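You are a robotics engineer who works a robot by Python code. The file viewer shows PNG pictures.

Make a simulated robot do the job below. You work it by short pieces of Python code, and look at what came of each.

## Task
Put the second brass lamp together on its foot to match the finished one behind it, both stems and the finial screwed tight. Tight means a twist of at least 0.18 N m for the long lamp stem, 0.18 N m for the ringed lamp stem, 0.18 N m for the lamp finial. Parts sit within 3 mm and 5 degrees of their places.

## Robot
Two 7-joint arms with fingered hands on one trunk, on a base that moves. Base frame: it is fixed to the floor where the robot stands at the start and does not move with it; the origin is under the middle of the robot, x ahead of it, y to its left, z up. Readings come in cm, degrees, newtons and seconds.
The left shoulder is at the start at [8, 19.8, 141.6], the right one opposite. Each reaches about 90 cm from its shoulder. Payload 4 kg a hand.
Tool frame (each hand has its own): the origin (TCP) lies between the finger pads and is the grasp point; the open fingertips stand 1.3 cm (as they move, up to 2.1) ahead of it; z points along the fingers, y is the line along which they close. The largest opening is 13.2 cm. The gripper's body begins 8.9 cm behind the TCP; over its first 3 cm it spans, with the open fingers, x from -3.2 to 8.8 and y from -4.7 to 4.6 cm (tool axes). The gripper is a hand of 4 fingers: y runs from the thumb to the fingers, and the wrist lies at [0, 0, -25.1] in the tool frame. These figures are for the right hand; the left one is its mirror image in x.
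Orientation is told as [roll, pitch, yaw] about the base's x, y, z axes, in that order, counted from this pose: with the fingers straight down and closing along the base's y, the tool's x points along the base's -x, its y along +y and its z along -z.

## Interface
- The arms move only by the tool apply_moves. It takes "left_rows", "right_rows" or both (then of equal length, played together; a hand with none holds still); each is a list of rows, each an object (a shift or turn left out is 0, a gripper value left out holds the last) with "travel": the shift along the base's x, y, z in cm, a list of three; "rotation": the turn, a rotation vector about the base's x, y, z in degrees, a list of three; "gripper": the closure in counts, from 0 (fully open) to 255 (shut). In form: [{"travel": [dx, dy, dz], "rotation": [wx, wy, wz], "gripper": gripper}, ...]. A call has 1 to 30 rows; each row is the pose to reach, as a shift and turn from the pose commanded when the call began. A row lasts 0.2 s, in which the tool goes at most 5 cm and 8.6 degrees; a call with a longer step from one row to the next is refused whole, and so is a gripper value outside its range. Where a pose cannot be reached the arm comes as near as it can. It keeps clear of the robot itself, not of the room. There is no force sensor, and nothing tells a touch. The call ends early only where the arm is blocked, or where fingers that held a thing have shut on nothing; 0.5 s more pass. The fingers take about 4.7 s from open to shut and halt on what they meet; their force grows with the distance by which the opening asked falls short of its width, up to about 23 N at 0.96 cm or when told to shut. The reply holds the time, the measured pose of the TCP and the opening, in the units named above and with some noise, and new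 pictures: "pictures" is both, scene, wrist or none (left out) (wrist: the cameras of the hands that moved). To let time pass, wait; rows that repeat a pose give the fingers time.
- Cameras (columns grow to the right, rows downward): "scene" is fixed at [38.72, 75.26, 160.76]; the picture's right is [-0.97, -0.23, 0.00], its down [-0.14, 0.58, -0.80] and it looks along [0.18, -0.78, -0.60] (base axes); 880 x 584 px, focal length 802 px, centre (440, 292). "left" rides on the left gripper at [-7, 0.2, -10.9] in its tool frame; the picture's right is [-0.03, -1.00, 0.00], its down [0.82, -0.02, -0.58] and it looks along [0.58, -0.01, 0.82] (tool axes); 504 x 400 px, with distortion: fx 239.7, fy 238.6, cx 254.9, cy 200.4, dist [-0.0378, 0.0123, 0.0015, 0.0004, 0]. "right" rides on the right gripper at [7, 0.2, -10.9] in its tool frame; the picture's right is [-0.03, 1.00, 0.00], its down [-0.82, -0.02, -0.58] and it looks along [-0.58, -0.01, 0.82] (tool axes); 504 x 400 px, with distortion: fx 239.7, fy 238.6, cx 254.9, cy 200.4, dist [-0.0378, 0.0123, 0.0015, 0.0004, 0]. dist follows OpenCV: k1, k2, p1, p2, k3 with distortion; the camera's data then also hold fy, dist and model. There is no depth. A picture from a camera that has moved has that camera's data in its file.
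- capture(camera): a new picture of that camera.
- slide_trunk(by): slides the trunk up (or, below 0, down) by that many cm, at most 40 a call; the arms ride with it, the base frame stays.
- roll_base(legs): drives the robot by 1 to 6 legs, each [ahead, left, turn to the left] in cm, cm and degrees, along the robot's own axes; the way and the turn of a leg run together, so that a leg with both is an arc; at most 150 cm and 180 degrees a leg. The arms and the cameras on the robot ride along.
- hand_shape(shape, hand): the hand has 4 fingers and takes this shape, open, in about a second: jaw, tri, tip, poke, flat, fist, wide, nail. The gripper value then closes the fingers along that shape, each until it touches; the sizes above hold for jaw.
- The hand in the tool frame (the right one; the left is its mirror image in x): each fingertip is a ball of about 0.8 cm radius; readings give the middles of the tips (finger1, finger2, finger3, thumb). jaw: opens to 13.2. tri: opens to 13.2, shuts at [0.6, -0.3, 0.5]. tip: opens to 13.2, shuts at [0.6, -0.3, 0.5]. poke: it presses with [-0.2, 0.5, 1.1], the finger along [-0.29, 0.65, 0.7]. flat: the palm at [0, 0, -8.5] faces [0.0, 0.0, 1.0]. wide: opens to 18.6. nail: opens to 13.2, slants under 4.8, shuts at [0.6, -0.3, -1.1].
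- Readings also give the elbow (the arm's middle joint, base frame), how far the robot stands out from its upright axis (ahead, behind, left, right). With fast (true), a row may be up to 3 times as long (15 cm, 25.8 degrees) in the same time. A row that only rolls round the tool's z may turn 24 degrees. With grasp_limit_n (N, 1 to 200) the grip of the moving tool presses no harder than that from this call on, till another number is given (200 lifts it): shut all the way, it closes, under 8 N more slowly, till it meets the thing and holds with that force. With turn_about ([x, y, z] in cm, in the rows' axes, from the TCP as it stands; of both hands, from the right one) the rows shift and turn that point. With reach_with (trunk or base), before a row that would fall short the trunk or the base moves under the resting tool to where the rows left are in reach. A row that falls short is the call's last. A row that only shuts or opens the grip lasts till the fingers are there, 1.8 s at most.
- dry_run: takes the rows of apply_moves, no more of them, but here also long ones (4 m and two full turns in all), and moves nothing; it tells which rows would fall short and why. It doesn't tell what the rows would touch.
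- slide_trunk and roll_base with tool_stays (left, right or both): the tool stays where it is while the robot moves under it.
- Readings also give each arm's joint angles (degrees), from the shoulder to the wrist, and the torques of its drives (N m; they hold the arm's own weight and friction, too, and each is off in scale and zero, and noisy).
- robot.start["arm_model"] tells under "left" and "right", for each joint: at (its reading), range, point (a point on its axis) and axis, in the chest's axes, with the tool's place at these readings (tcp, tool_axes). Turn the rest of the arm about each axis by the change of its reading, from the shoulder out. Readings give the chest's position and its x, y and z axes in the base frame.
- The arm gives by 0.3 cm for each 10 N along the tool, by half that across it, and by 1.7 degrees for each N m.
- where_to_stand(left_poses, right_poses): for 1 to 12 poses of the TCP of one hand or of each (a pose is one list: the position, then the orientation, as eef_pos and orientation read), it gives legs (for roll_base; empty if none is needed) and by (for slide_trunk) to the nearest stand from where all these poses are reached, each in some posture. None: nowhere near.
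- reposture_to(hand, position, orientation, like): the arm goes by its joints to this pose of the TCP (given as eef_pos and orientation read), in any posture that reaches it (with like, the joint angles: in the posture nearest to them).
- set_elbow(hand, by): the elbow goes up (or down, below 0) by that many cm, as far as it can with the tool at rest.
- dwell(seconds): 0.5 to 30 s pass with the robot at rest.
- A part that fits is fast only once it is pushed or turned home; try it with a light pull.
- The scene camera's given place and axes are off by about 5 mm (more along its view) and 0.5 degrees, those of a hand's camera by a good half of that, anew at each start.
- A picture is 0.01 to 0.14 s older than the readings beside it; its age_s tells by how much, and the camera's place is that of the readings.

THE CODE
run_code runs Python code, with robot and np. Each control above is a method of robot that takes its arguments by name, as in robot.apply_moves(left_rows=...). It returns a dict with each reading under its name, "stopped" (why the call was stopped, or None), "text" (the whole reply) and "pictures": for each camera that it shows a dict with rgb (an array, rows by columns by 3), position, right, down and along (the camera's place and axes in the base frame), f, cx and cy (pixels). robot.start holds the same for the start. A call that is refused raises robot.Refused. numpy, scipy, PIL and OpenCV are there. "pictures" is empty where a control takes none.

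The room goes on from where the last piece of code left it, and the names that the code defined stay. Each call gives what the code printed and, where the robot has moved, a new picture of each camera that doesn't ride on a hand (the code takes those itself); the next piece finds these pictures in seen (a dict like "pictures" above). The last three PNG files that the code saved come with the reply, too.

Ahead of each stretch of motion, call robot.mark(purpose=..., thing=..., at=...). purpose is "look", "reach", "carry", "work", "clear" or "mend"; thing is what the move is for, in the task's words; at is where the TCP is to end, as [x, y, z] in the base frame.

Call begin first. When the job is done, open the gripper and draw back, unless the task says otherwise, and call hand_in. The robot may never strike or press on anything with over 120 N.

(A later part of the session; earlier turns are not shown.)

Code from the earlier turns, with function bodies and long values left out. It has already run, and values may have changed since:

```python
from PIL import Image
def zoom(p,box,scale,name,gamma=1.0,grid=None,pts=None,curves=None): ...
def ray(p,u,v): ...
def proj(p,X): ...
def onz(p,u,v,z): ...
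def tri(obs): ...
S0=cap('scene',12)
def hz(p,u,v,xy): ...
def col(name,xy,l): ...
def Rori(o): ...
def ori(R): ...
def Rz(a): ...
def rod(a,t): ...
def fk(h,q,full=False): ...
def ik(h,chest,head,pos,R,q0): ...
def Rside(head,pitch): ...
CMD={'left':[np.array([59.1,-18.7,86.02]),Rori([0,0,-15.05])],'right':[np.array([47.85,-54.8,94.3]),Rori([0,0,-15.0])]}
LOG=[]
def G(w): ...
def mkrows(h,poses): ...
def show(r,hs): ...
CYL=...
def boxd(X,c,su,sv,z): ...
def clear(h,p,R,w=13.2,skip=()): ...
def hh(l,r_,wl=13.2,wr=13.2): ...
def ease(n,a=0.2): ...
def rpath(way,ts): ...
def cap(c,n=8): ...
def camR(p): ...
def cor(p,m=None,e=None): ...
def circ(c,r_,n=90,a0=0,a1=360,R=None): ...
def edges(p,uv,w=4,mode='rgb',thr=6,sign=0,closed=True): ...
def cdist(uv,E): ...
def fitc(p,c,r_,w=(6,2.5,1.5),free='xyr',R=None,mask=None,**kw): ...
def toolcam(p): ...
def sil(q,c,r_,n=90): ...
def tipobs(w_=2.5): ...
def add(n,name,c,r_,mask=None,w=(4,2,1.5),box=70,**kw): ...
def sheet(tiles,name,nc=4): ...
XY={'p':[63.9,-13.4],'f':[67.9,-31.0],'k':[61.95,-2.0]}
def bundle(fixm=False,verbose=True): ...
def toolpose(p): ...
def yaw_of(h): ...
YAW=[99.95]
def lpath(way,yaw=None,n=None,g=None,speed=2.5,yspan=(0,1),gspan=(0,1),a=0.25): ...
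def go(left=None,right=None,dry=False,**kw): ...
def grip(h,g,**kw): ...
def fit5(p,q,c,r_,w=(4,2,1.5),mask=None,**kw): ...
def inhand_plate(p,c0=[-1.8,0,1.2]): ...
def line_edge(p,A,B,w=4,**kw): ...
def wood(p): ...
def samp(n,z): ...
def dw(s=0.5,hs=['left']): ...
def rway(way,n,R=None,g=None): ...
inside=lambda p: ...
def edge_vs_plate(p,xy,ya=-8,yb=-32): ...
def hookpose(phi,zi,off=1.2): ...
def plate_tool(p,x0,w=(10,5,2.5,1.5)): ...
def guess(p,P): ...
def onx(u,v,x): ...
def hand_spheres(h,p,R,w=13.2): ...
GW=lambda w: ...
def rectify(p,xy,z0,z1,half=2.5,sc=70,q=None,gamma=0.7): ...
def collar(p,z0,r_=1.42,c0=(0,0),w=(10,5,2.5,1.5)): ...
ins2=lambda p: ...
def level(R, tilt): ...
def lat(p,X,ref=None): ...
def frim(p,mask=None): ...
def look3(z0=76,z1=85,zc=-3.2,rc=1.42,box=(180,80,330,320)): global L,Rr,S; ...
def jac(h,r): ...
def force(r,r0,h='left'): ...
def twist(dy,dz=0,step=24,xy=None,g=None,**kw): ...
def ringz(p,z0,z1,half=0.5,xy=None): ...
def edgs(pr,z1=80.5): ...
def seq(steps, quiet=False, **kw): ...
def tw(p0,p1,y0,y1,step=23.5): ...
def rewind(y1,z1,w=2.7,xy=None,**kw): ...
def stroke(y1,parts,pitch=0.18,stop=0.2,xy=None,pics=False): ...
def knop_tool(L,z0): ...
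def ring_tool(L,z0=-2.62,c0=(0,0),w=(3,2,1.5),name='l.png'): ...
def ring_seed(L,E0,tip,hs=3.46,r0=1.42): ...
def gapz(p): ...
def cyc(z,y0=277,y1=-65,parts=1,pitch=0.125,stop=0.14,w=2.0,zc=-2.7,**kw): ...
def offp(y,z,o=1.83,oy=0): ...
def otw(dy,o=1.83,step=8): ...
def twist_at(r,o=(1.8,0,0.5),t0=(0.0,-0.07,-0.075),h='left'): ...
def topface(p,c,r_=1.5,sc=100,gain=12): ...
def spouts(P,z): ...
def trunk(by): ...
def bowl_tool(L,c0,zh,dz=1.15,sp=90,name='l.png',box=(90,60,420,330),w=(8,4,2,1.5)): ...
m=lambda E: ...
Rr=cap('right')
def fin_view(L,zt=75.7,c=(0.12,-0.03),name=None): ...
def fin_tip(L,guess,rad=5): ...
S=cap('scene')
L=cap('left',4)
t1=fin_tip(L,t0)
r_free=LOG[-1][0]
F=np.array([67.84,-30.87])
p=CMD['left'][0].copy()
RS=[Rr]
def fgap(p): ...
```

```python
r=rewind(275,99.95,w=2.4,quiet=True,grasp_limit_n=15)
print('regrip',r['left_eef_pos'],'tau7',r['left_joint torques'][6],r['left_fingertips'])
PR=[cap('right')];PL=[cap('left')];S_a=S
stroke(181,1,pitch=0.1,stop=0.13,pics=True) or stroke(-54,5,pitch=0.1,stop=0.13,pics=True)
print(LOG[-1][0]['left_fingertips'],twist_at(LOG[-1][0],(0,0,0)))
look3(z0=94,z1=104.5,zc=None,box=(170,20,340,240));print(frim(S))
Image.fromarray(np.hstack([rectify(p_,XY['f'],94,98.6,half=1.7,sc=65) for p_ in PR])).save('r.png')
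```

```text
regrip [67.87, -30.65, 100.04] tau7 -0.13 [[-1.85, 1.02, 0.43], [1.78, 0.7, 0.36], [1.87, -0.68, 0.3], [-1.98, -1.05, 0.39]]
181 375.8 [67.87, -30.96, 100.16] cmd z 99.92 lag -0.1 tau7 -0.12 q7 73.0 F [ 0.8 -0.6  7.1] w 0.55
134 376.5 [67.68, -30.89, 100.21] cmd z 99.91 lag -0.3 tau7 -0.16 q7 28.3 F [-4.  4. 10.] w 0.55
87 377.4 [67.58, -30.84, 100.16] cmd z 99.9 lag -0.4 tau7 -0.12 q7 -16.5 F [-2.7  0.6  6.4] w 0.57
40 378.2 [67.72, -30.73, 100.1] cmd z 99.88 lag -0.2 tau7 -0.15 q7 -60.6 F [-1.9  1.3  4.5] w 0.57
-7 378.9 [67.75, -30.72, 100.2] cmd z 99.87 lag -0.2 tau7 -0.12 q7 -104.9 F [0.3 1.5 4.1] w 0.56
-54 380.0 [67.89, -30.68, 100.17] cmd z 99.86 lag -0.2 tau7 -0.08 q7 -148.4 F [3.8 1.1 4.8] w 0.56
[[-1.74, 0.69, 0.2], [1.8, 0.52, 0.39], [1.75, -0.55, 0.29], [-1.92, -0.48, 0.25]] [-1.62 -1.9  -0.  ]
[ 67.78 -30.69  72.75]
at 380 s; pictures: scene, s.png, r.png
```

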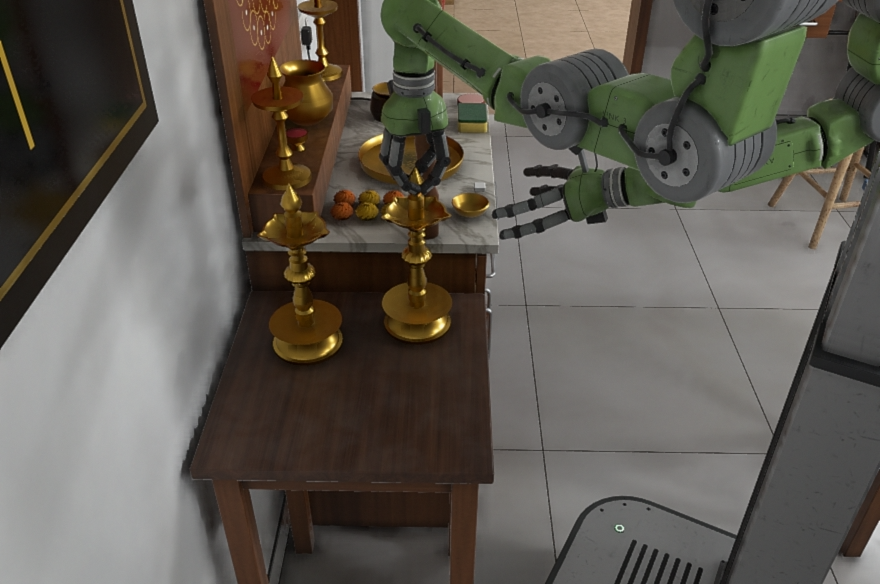

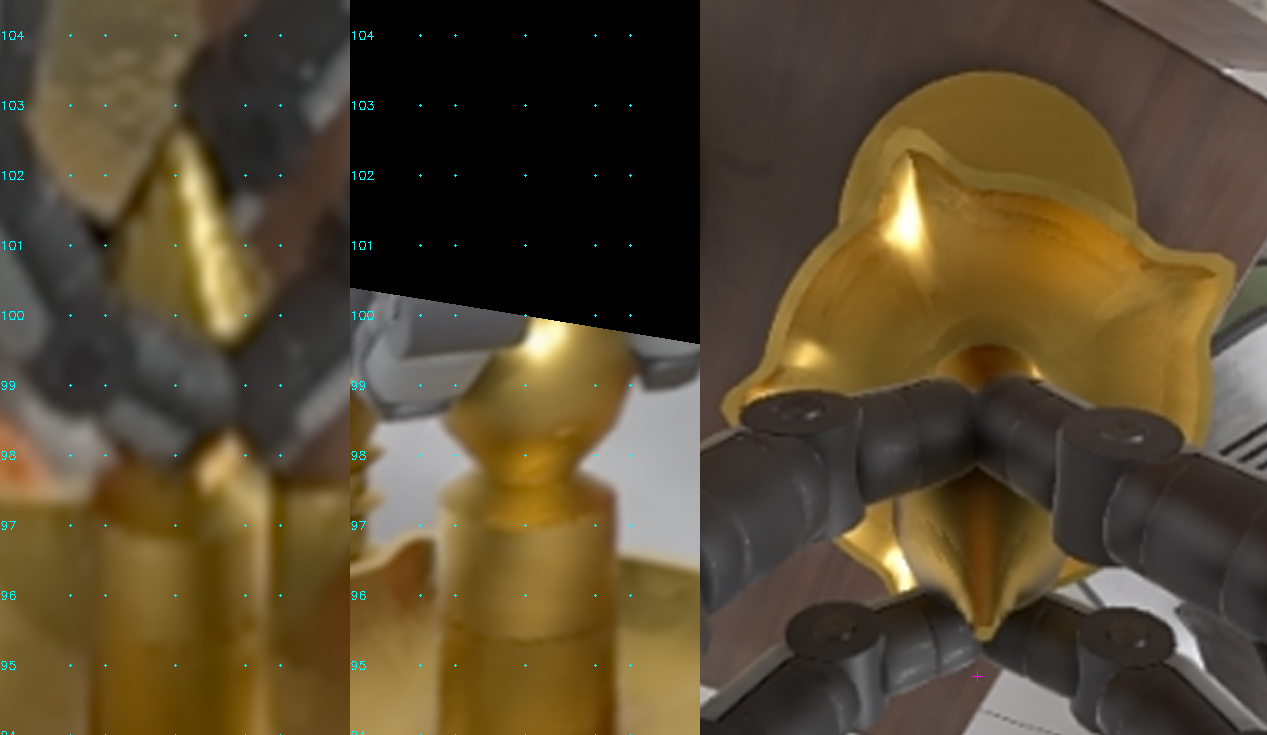

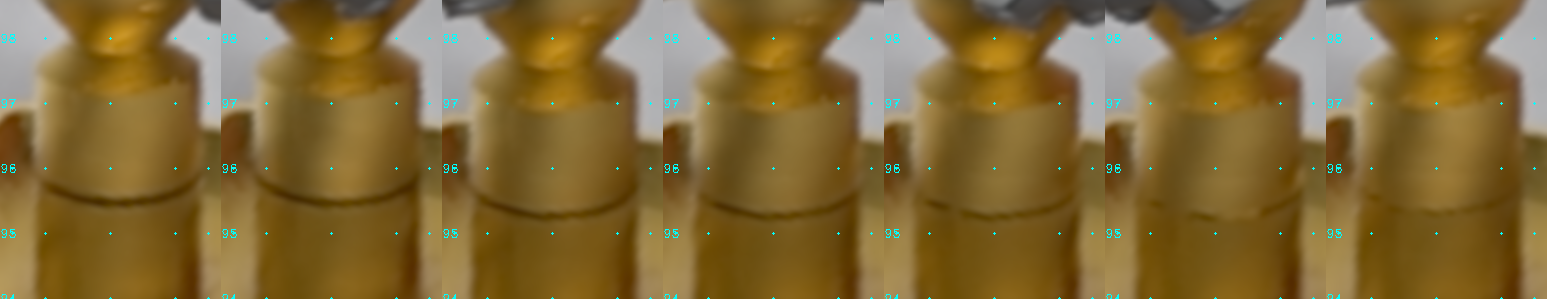

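```python
r=rewind(157,99.76,w=2.4,quiet=True,grasp_limit_n=14)
print('regrip',r['left_eef_pos'],'tau7',r['left_joint torques'][6],r['left_fingertips'],force(r,r_free))
PR=[cap('right')];PL=[cap('left')];S_a=S
stroke(157-4*40,4,pitch=0.05,stop=0.13,pics=True)
print(LOG[-1][0]['left_fingertips'],twist_at(LOG[-1][0],(0,0,0)))
look3(z0=94,z1=104.5,zc=None,box=(170,20,340,240));print(frim(S))
Image.fromarray(np.hstack([rectify(p_,XY['f'],94,98.6,half=1.7,sc=65) for p_ in PR])).save('r.png')
Image.fromarray(np.hstack([rectify(p_,XY['f'],84,99,half=6,sc=45) for p_ in (S_a,S)])).save('k.png')
```

```text
regrip [67.7, -30.97, 99.64] tau7 -0.02 [[-1.74, 0.69, 0.2], [1.77, 0.83, 0.39], [1.79, -0.98, 0.44], [-1.98, -0.7, 0.27]] [-0.49  0.26 -4.73]
117 385.4 [67.62, -30.85, 99.48] cmd z 99.75 lag -0.2 tau7 -0.09 q7 12.5 F [-0.9  2.3 -7.1] w 0.53
77 386.1 [67.7, -30.74, 99.47] cmd z 99.75 lag -0.4 tau7 -0.08 q7 -24.8 F [-4.6  5.1 -6.2] w 0.53
37 386.9 [67.92, -30.71, 99.44] cmd z 99.74 lag -0.5 tau7 -0.17 q7 -62.5 F [-1.9  2.4 -9.2] w 0.54
-3 387.7 [67.79, -30.76, 99.5] cmd z 99.74 lag -0.3 tau7 -0.22 q7 -100.0 F [  2.6  -0.2 -10.1] w 0.53
[[-1.75, 0.73, 0.29], [1.84, 0.67, 0.39], [1.83, -0.95, 0.4], [-2.08, -0.61, 0.28]] [-1.89 -1.3  -0.15]
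[ 67.78 -30.69  72.75]
at 388 s; pictures: scene, s.png, r.png, k.png
```

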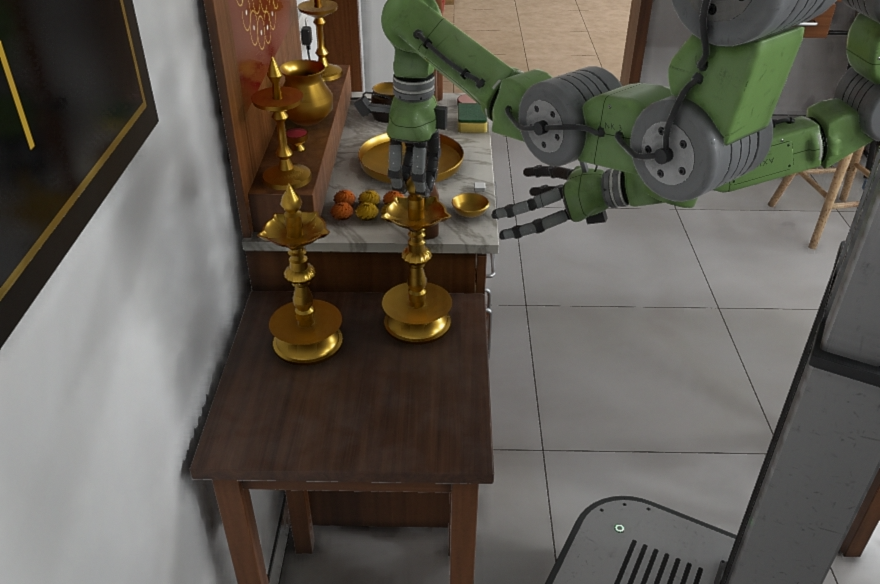

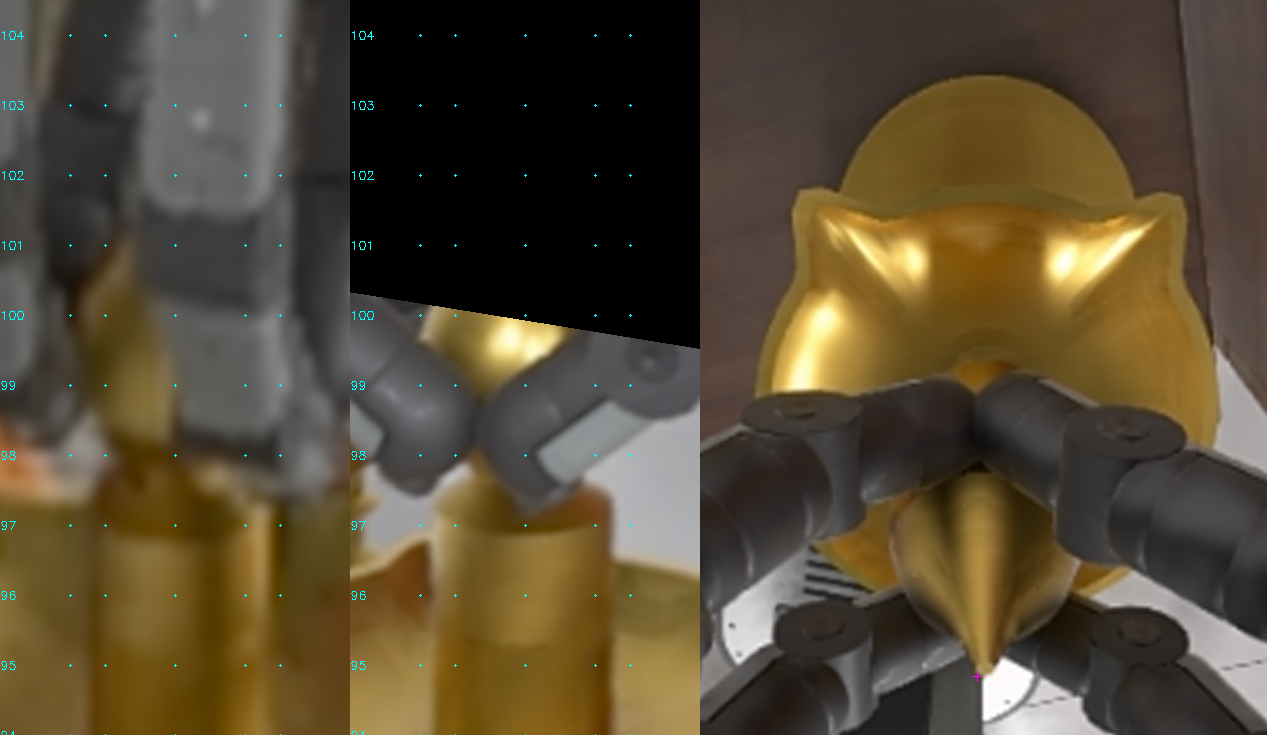

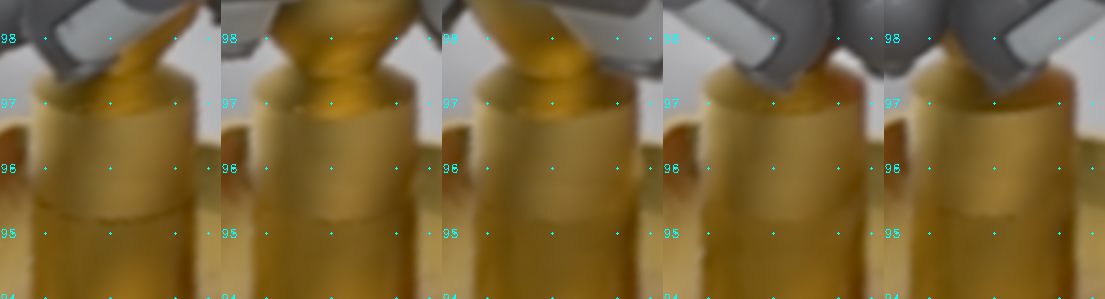

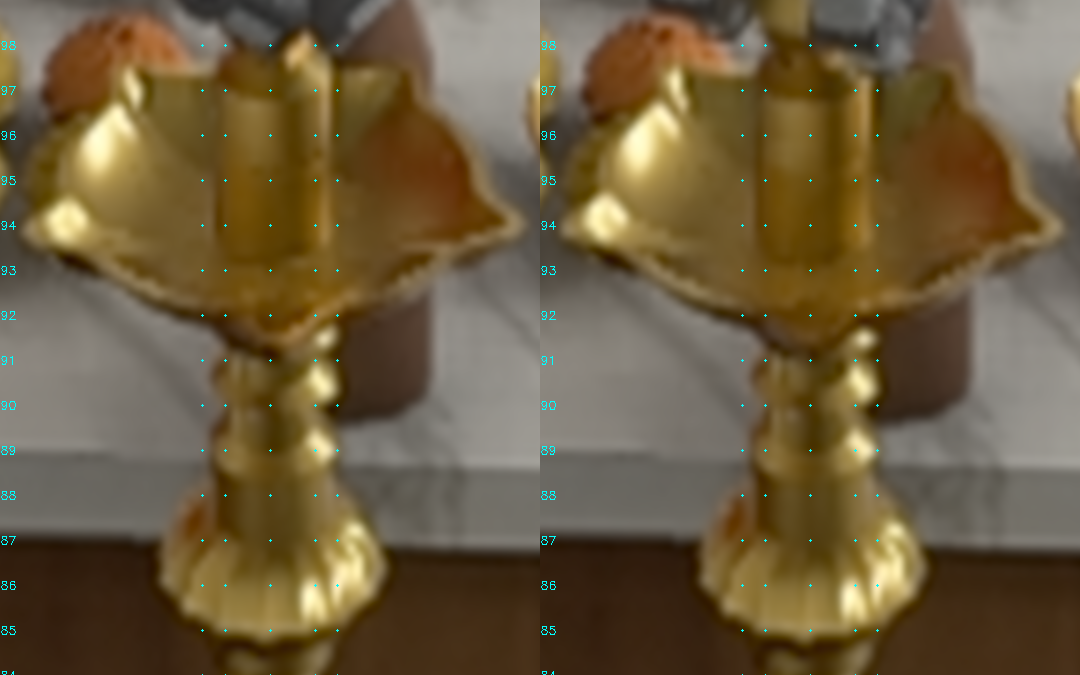

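```python
AX=np.array([67.9,-30.86]);p=CMD['left'][0].copy();y=YAW[0]
st=[(p,y,G(4.2)),(p,y+23,None)]+[(offp(y+23+8*k,99.8,-1.87*k/3),y+23+8*k,None) for k in (1,2,3)]
seq(st);r_free=LOG[-1][0];print(twist_at(r_free))
L=cap('left');q=cor(toolcam(L));zt=r_free['left_eef_pos'][2]
def lampview(L,c,zt,name='l.png'):
    q=cor(toolcam(L))
    zoom(L,(150,20,360,220),5,name,0.8,curves=[proj(q,circ(np.array([c[0]-0.01*(zt-z),c[1],zt-z]),rr,50)) for z,rr in ((94.85,4.74),(95.87,1.29),(99.2,1.53))],pts=proj(q,[*c,zt-102.54]))
lampview(L,(-1.75,0),zt)
```

```text
left t 389.7 pos [66.6, -32.14, 99.84] cmd [ 66.55 -32.16  99.8 ] ori [0.1, -0.1, 43.9] cmd [ 0.  0. 44.] w 4.2 chest 142.31
   q [-25.5, 8.8, 52.7, 43.2, 131.3, 132.4, -54.3] tau [0.35, 13.4, 13.0, 6.16, -0.09, 0.02, -0.08]
   tips [[-1.74, 2.94, 0.52], [1.85, 2.91, 0.55], [1.78, -2.87, 0.43], [-1.87, -2.9, 0.58]]
[-0.56  0.96  0.01]
at 390 s; pictures: scene, l.png
```

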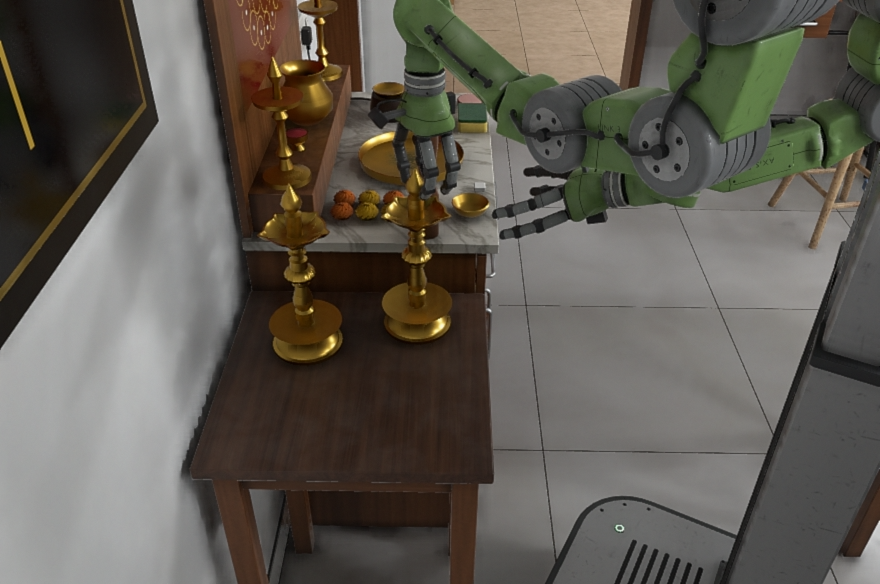

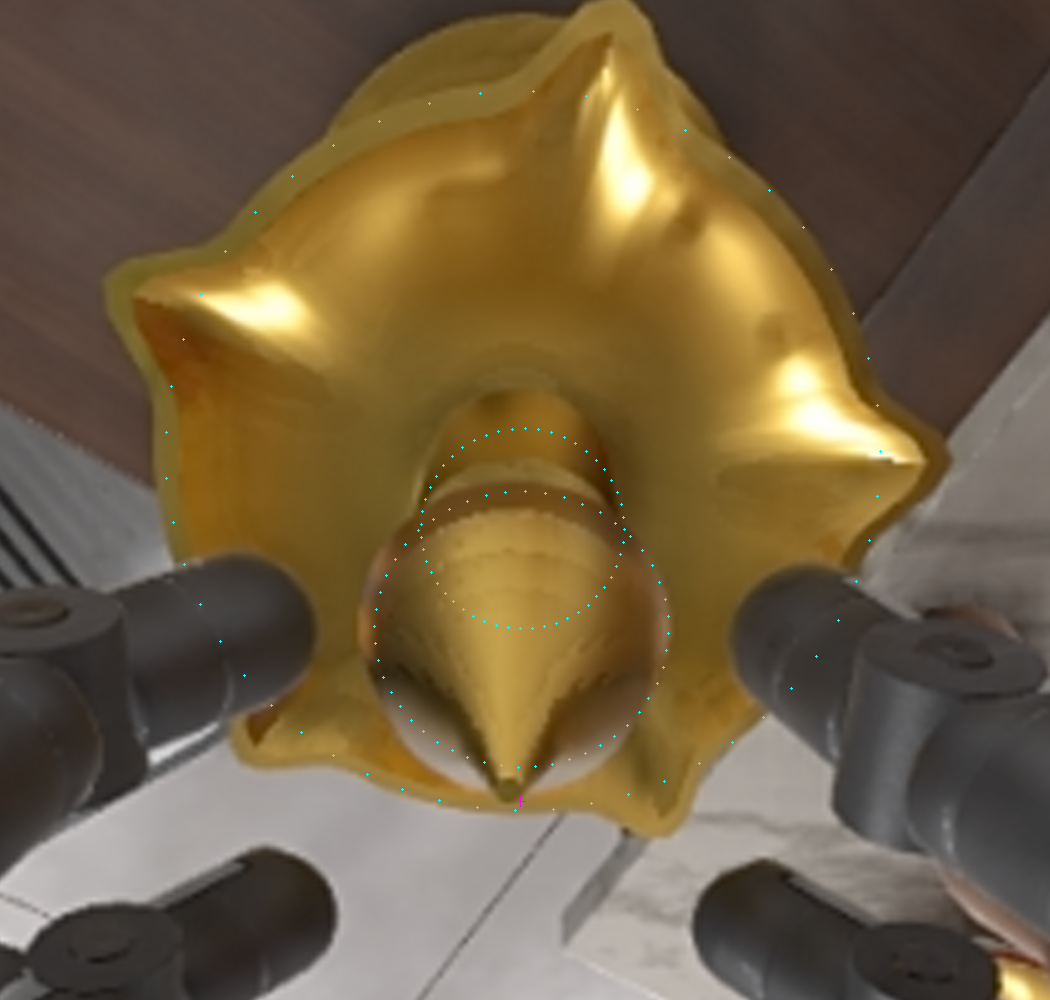

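```python
AX=AX+(Rori([0,0,44])@[-0.05,0.08,0])[:2];print(AX)
e=offp(44,99.8,-1.87)
r=seq([(e,44,G(3.6)),(e,44,255)],grasp_limit_n=200);t=twist_at(r,(-1.8,0,0.5));print(t,force(r,r_free))
assert np.hypot(*t[:2])<4
S_a=cap('scene')
r=otw(-30,o=-1.87,step=7.5);print(twist_at(r,(-1.8,0,0.5)))
look3(z0=94,z1=104.5,zc=None,box=(150,20,360,220));print(frim(S))
Image.fromarray(np.hstack([rectify(p_,XY['f'],84,99,half=6,sc=45) for p_ in (S_a,S)])).save('k.png')
```

```text
[ 67.88 -30.77]
left t 392.6 pos [66.49, -32.07, 99.92] cmd [ 66.54 -32.07  99.8 ] ori [0.2, -0.1, 43.6] cmd [ 0.  0. 44.] w 1.83 chest 142.3
   q [-25.4, 8.7, 52.9, 43.1, 131.2, 132.5, -54.6] tau [-0.08, 13.37, 12.4, 5.68, -0.2, -0.1, -0.15]
   tips [[-1.8, 1.93, 0.36], [1.8, 0.45, 0.5], [1.8, -0.57, 0.41], [-1.92, -1.99, 0.37]]
[-0.23  1.36 -0.1 ] [-1.44  2.11  2.54]
left t 393.9 pos [66.12, -31.16, 100.04] cmd [ 66.07 -31.22  99.8 ] ori [0.1, 0.2, 14.0] cmd [ 0.  0. 14.] w 1.79 chest 142.28
   q [-24.7, 4.7, 59.1, 40.2, 132.3, 131.0, -84.0] tau [-0.15, 11.4, 11.85, 4.6, 0.13, 0.37, -0.29]
   tips [[-1.83, 1.91, 0.31], [1.8, 0.45, 0.5], [1.8, -0.57, 0.41], [-2.02, -2.01, 0.43]]
F [ 2.66 -1.04  1.7 ] lag 0.0
[-2.75  1.88 -0.26]
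[ 67.78 -30.69  72.75]
at 394 s; pictures: scene, s.png, k.png
```

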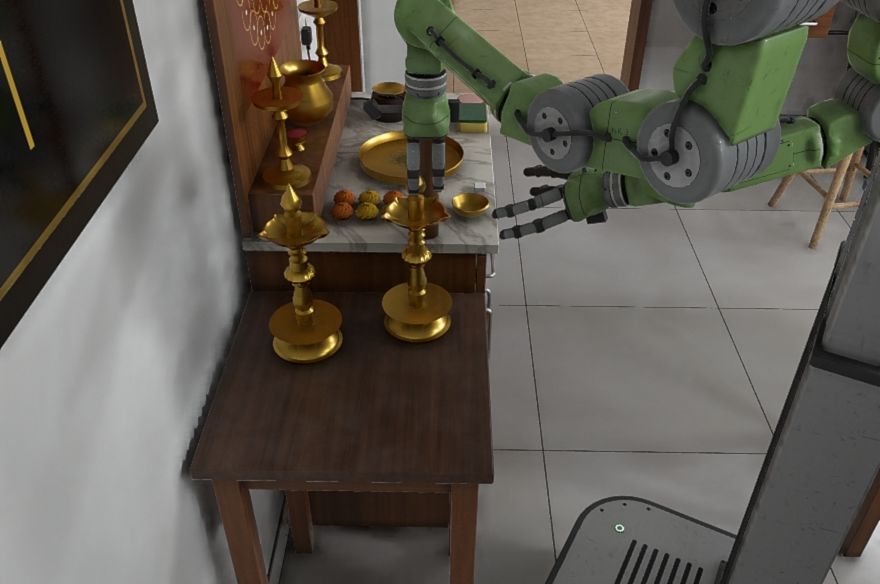

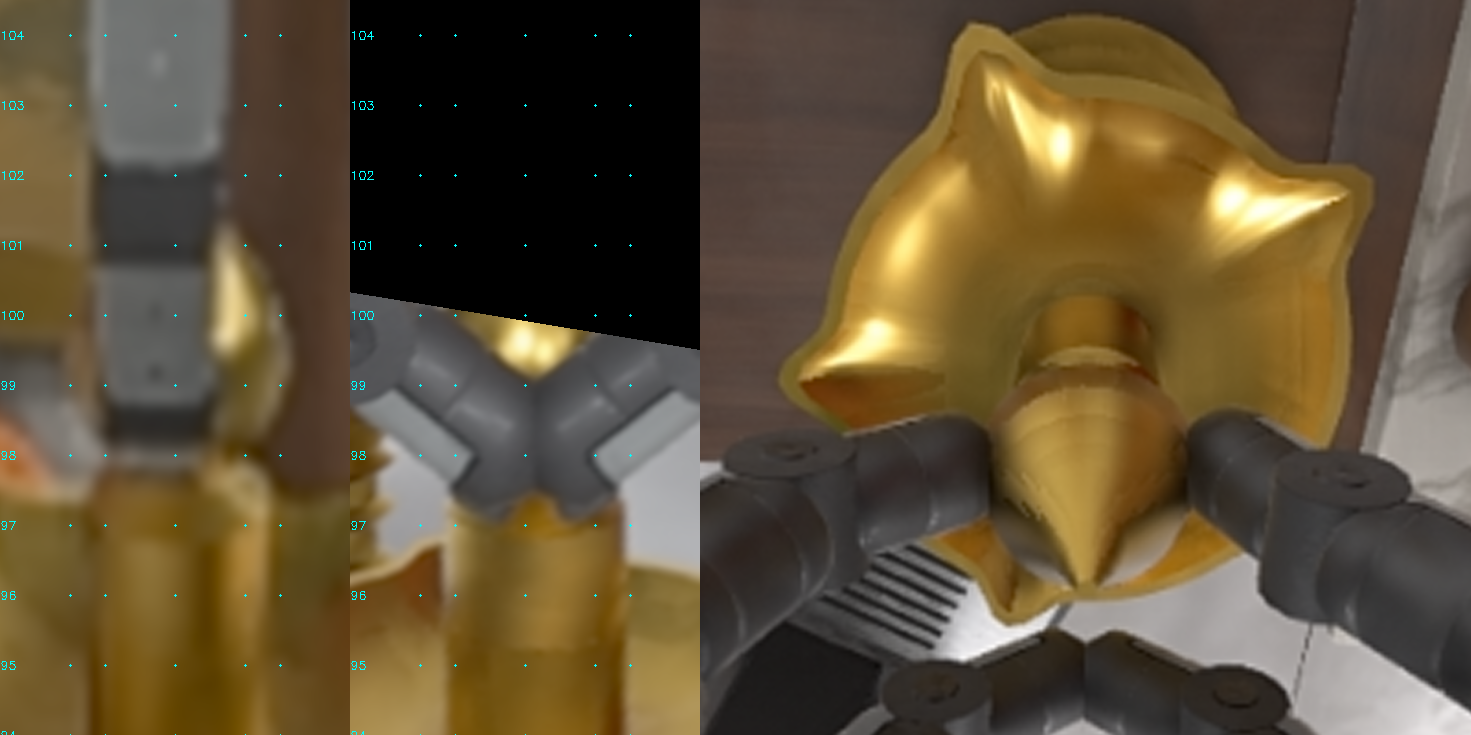

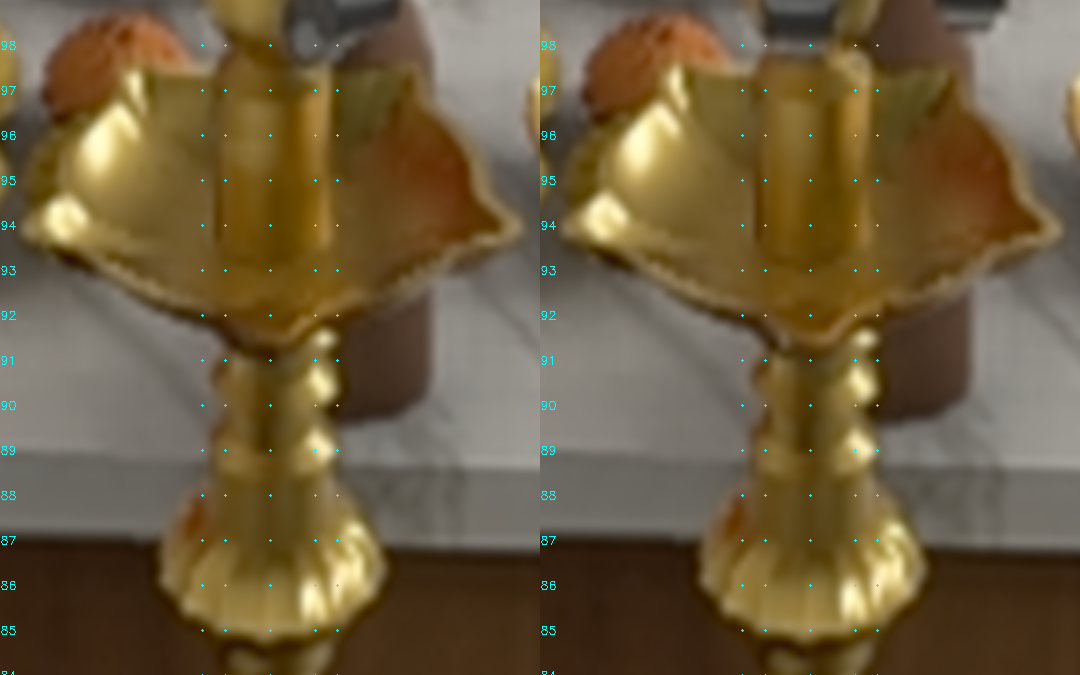

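```python
AX=AX+[0.1,-0.07];CMD_z=99.72
y=YAW[0]
r=seq([(offp(y-8*k,CMD_z,-1.87),y-8*k,None) for k in (1,2,3)]);T=[twist_at(r,(-1.8,0,0.5))]
for i in range(2):
    r=robot.dwell(seconds=0.5);LOG.append((r,None));T.append(twist_at(r,(-1.8,0,0.5)));print(r['left_joint torques'])
print(np.round(T,3),np.mean(T,0))
look3(z0=94,z1=104.5,zc=None,box=(150,20,360,220));print(frim(S))
Image.fromarray(np.hstack([rectify(p_,XY['f'],84,99,half=6,sc=45) for p_ in (S_a,S)])).save('k.png')
```

```text
left t 394.9 pos [66.14, -30.38, 100.11] cmd [ 66.14 -30.51  99.72] ori [0.2, -0.2, -9.8] cmd [  0.   0. -10.] w 1.79 chest 142.26
   q [-24.3, 2.3, 63.3, 37.5, 133.3, 129.2, -107.1] tau [-0.7, 9.3, 10.0, 4.05, 0.24, -0.03, -0.42]
   tips [[-1.77, 1.9, 0.34], [1.8, 0.45, 0.5], [1.8, -0.57, 0.41], [-1.88, -1.88, 0.49]]
[-0.73, 9.76, 10.07, 4.14, 0.23, 0.0, -0.45]
[-0.65, 9.64, 10.13, 4.08, 0.23, 0.01, -0.43]
[[-0.96 -0.05 -0.34]
 [-1.2   0.23 -0.38]
 [-1.2   0.21 -0.35]] [-1.12  0.13 -0.36]
[ 67.78 -30.69  72.75]
at 396 s; pictures: scene, s.png, k.png
```

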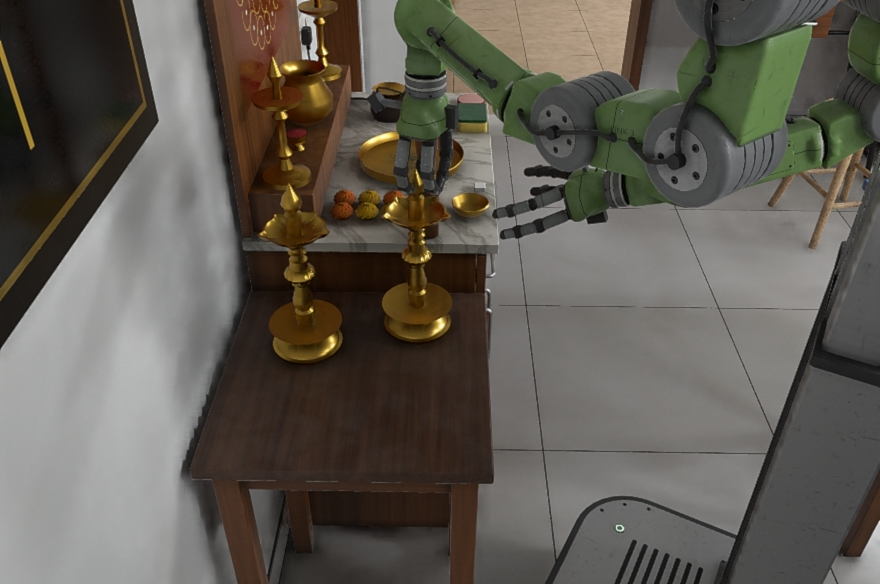

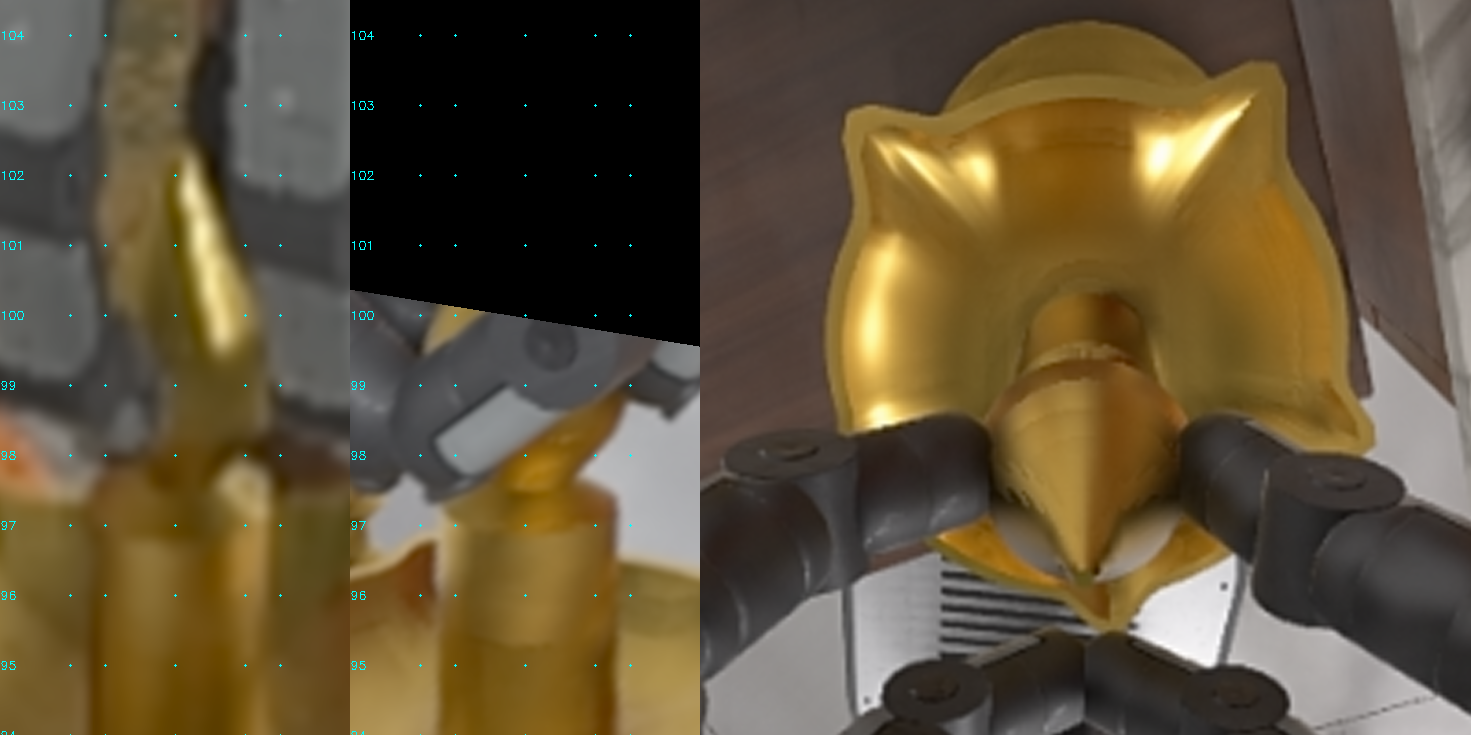

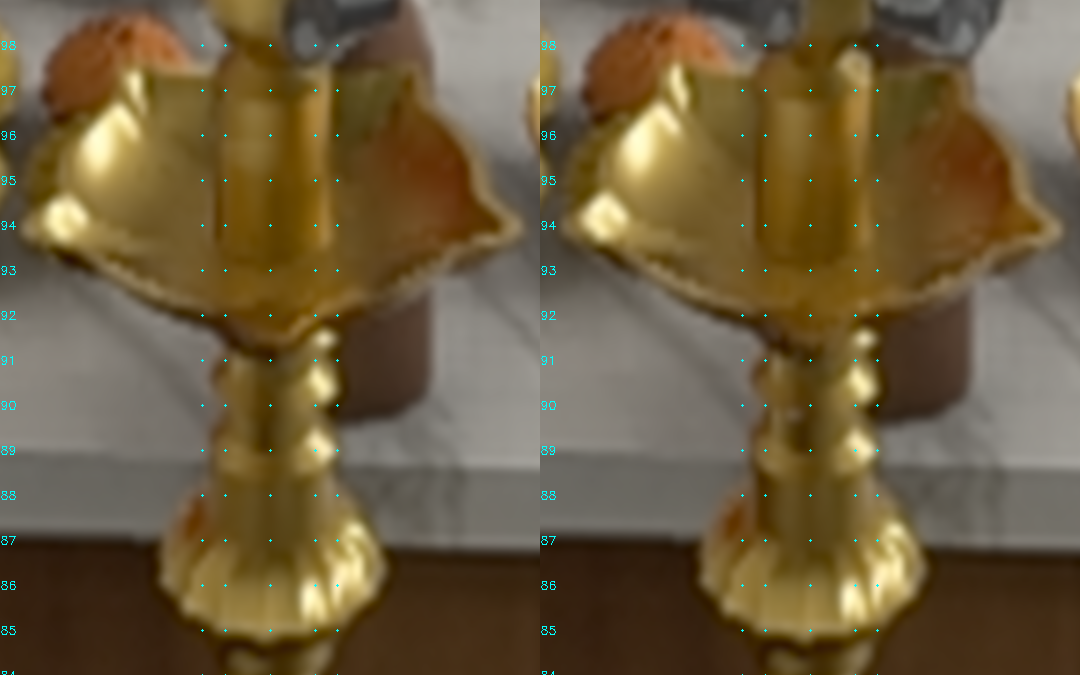

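```python
f=XY['f'];CYL.update(fin=(*f,1.55,95.9,100.5),fintip=(*f,0.8,100.5,102.6))
p0=CMD['left'][0]
rows=lpath([p0+[-2.5,0.5,1.0],[58,-25,103],[51,-13,103]],n=11,g=(5.5,10),gspan=(0,0.9))
rr=rway([CMD['right'][0]+[-8,0,0]],len(rows))
cl=[clear('left',p,R,13.2*(1-g/255)) for p,R,g in rows];print(cl,[hh(l,r_,13.2*(1-l[2]/255)) for l,r_ in zip(rows,rr)],clear('right',rr[-1][0],rr[-1][1]))
t=robot.dry_run(left_rows=mkrows('left',rows),right_rows=mkrows('right',rr))['text'];print(t)
assert t.startswith('every') and min(d for k,d in cl)>1
robot.mark(purpose='clear',thing='lamp finial',at=[51.0,-13.0,103.0])
grip('left',G(5.5),quiet=True)
go(left=rows,right=rr)
S=cap('scene');L=cap('left');Rr=cap('right');print(frim(S))
Image.fromarray(np.hstack([rectify(S,XY['f'],67,104,half=7,sc=28),rectify(S,[84.5,-21.65],67,104,half=7,sc=28)])).save('s.png')
zoom(L,(0,0,504,400),2.2,'l.png',0.8);zoom(Rr,(0,0,504,400),2.2,'r.png',0.8)
```

```text
[('fin', np.float64(1.2)), ('fin', np.float64(2.2)), ('fin', np.float64(3.5)), ('fin', np.float64(5.1)), ('fin', np.float64(6.9)), ('fin', np.float64(8.8)), ('bowl', np.float64(10.4)), ('bowl', np.float64(12.1)), ('bowl', np.float64(13.9)), ('bowl', np.float64(15.3)), ('bowl', np.float64(16.1))] [np.float64(7.7), np.float64(7.0), np.float64(6.3), np.float64(6.0), np.float64(6.0), np.float64(6.3), np.float64(7.1), np.float64(8.5), np.float64(10.1), np.float64(11.6), np.float64(12.3)] ('bowl', np.float64(15.3))
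every row is in reach
left fingertips at the last pose, as now bent (base frame): [[53.0, -11.5, 102.8], [49.2, -12.2, 102.6], [49.0, -13.2, 102.7], [52.4, -15.2, 102.7]]
right fingertips at the last pose, as now bent (base frame): [[44.2, -45.4, 96.3], [42.8, -45.2, 93.0], [45.5, -30.6, 93.0], [46.8, -30.9, 96.3]]
left t 401.0 pos [50.93, -12.85, 102.98] cmd [ 51. -13. 103.] ori [0.2, 0.0, -10.4] cmd [  0.   0. -10.] w 9.78 chest 141.82
   q [-15.3, -59.9, 85.6, 86.5, 120.4, 147.1, -129.6] tau [-0.27, 2.13, 10.4, 5.68, 0.0, -0.08, -0.09]
   tips [[-1.72, 5.84, 0.55], [1.81, 5.79, 0.56], [1.72, -5.75, 0.62], [-1.87, -5.66, 0.5]]
right t 401.0 pos [44.38, -38.1, 94.8] cmd [ 44.5 -38.   94.7] ori [-0.1, 68.4, 169.7] cmd [  0.  68. 170.] w 13.16 chest 141.82
   q [-71.3, -57.5, 16.7, 111.2, 84.5, 72.6, -8.8] tau [1.18, -5.2, 2.14, 6.95, -0.88, -0.19, -0.19]
   tips [[1.85, 7.38, 0.6], [-1.84, 7.42, 0.44], [-1.81, -7.33, 0.45], [1.77, -7.43, 0.49]]
[ 67.78 -30.69  72.75]
at 401 s; pictures: scene, s.png, l.png, r.png
```

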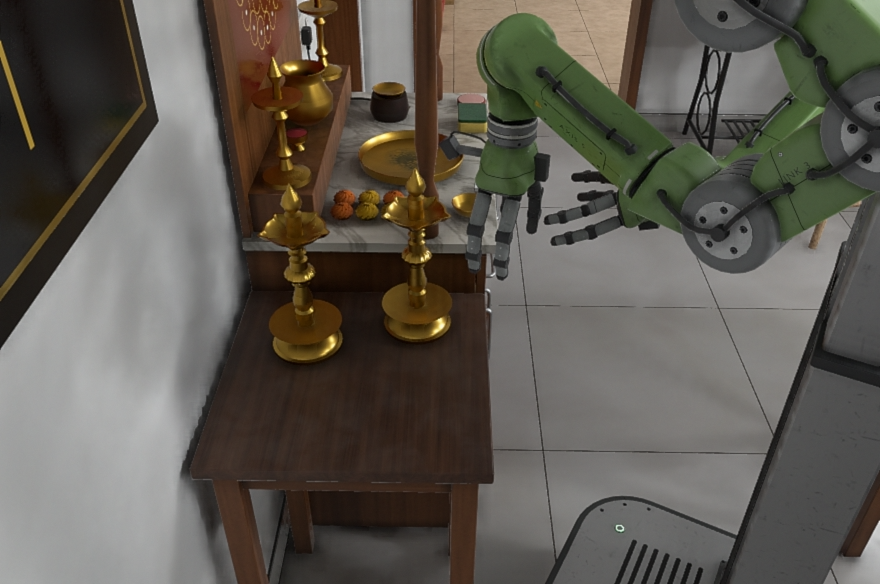

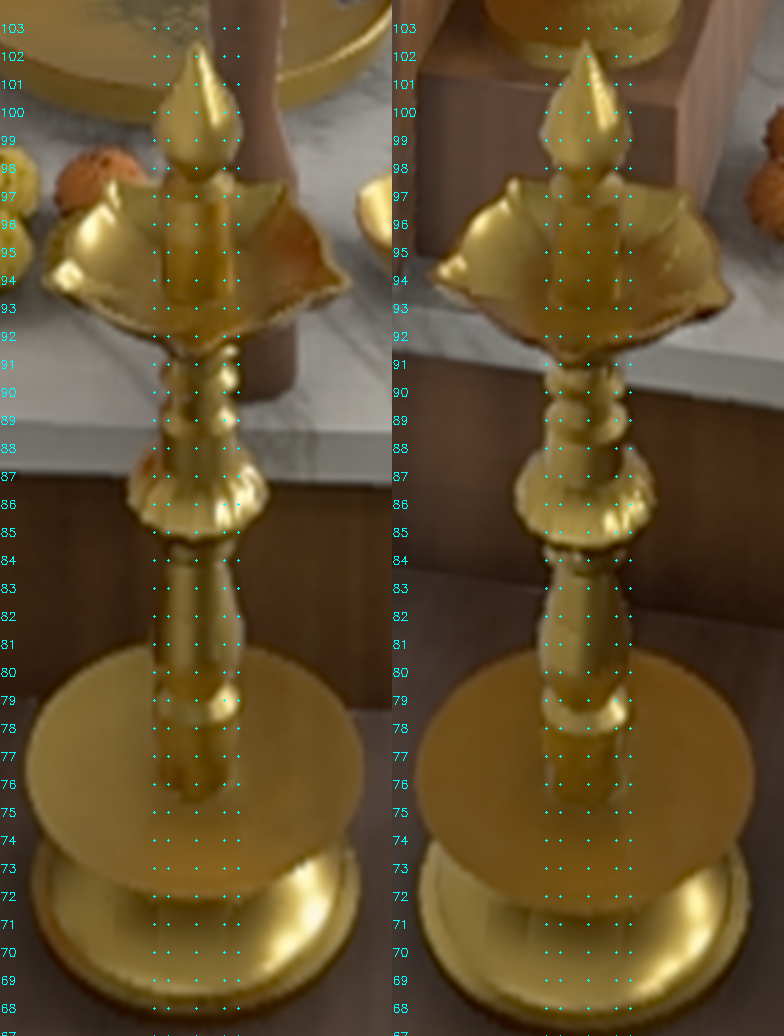

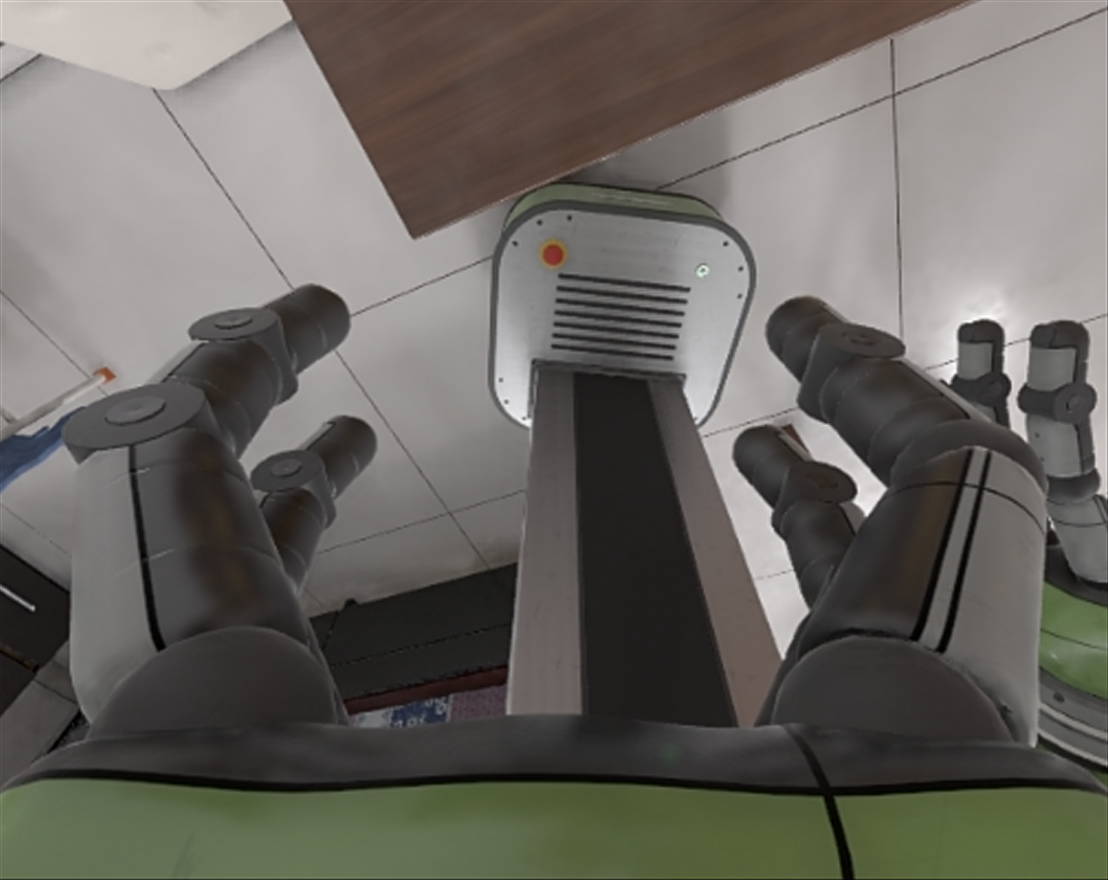

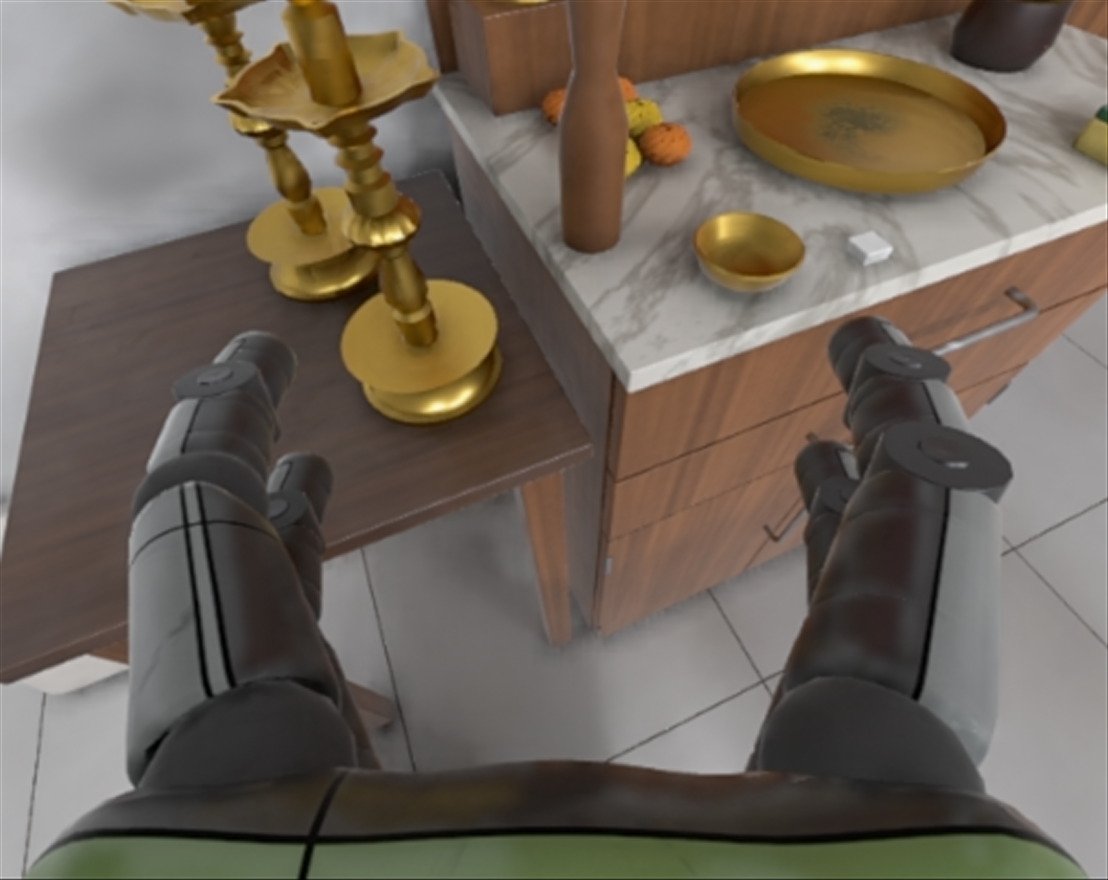

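```python
a=zoom(S0,(170,0,520,490),1.9,None,0.8);b=zoom(S,(170,0,520,490),1.9,None,0.8);Image.fromarray(np.hstack([a,b])).save('s.png')
S0.setdefault('cam','scene');print('foot start/now',frim(S0),frim(S))
```

```text
foot start/now [ 67.83 -30.88  72.75] [ 67.78 -30.69  72.75]
at 401 s; pictures: s.png
```

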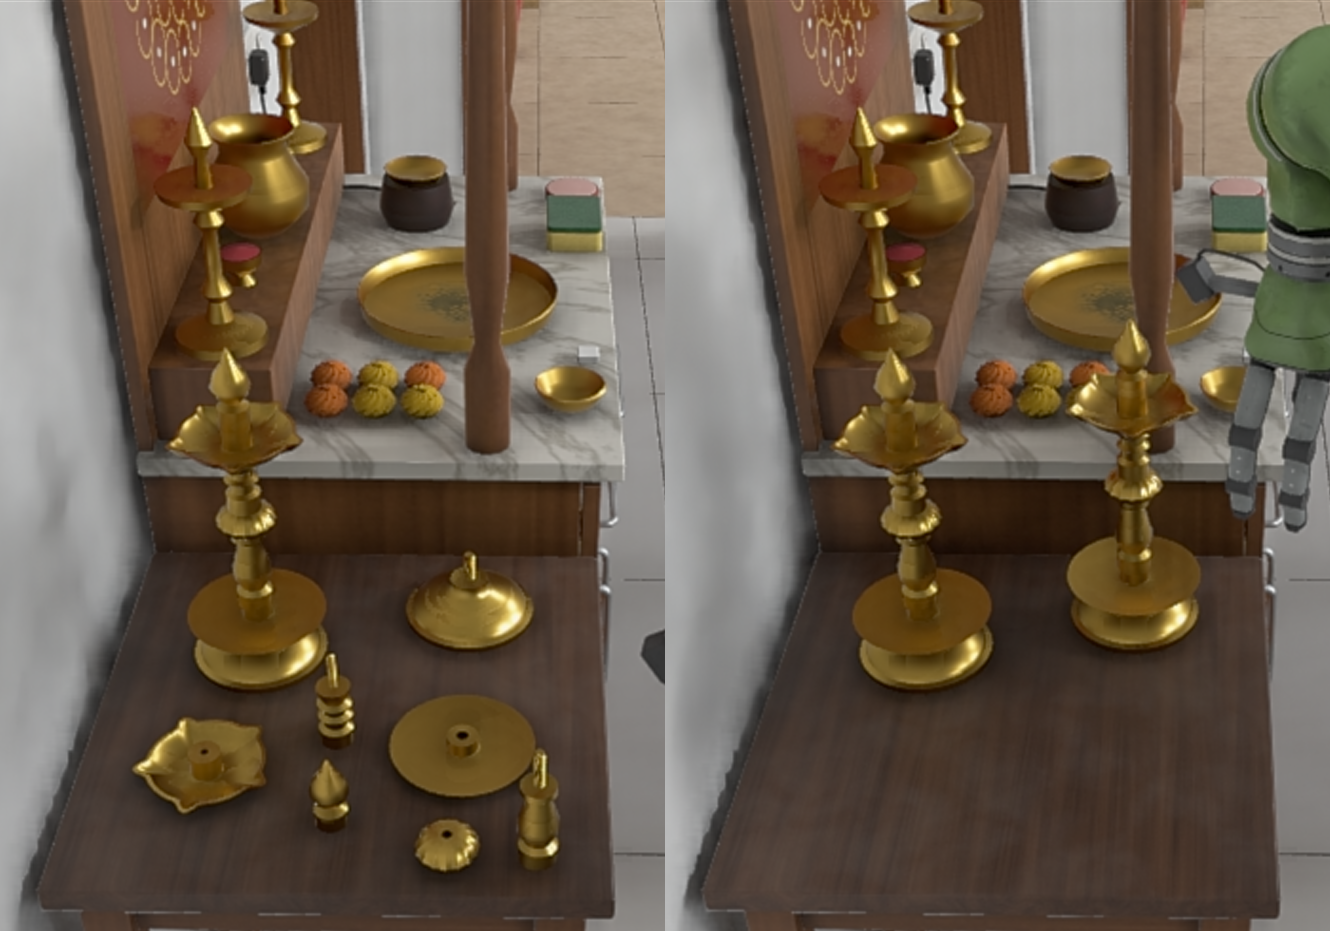

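Request:
hand_in()

```text
Handed in.
```

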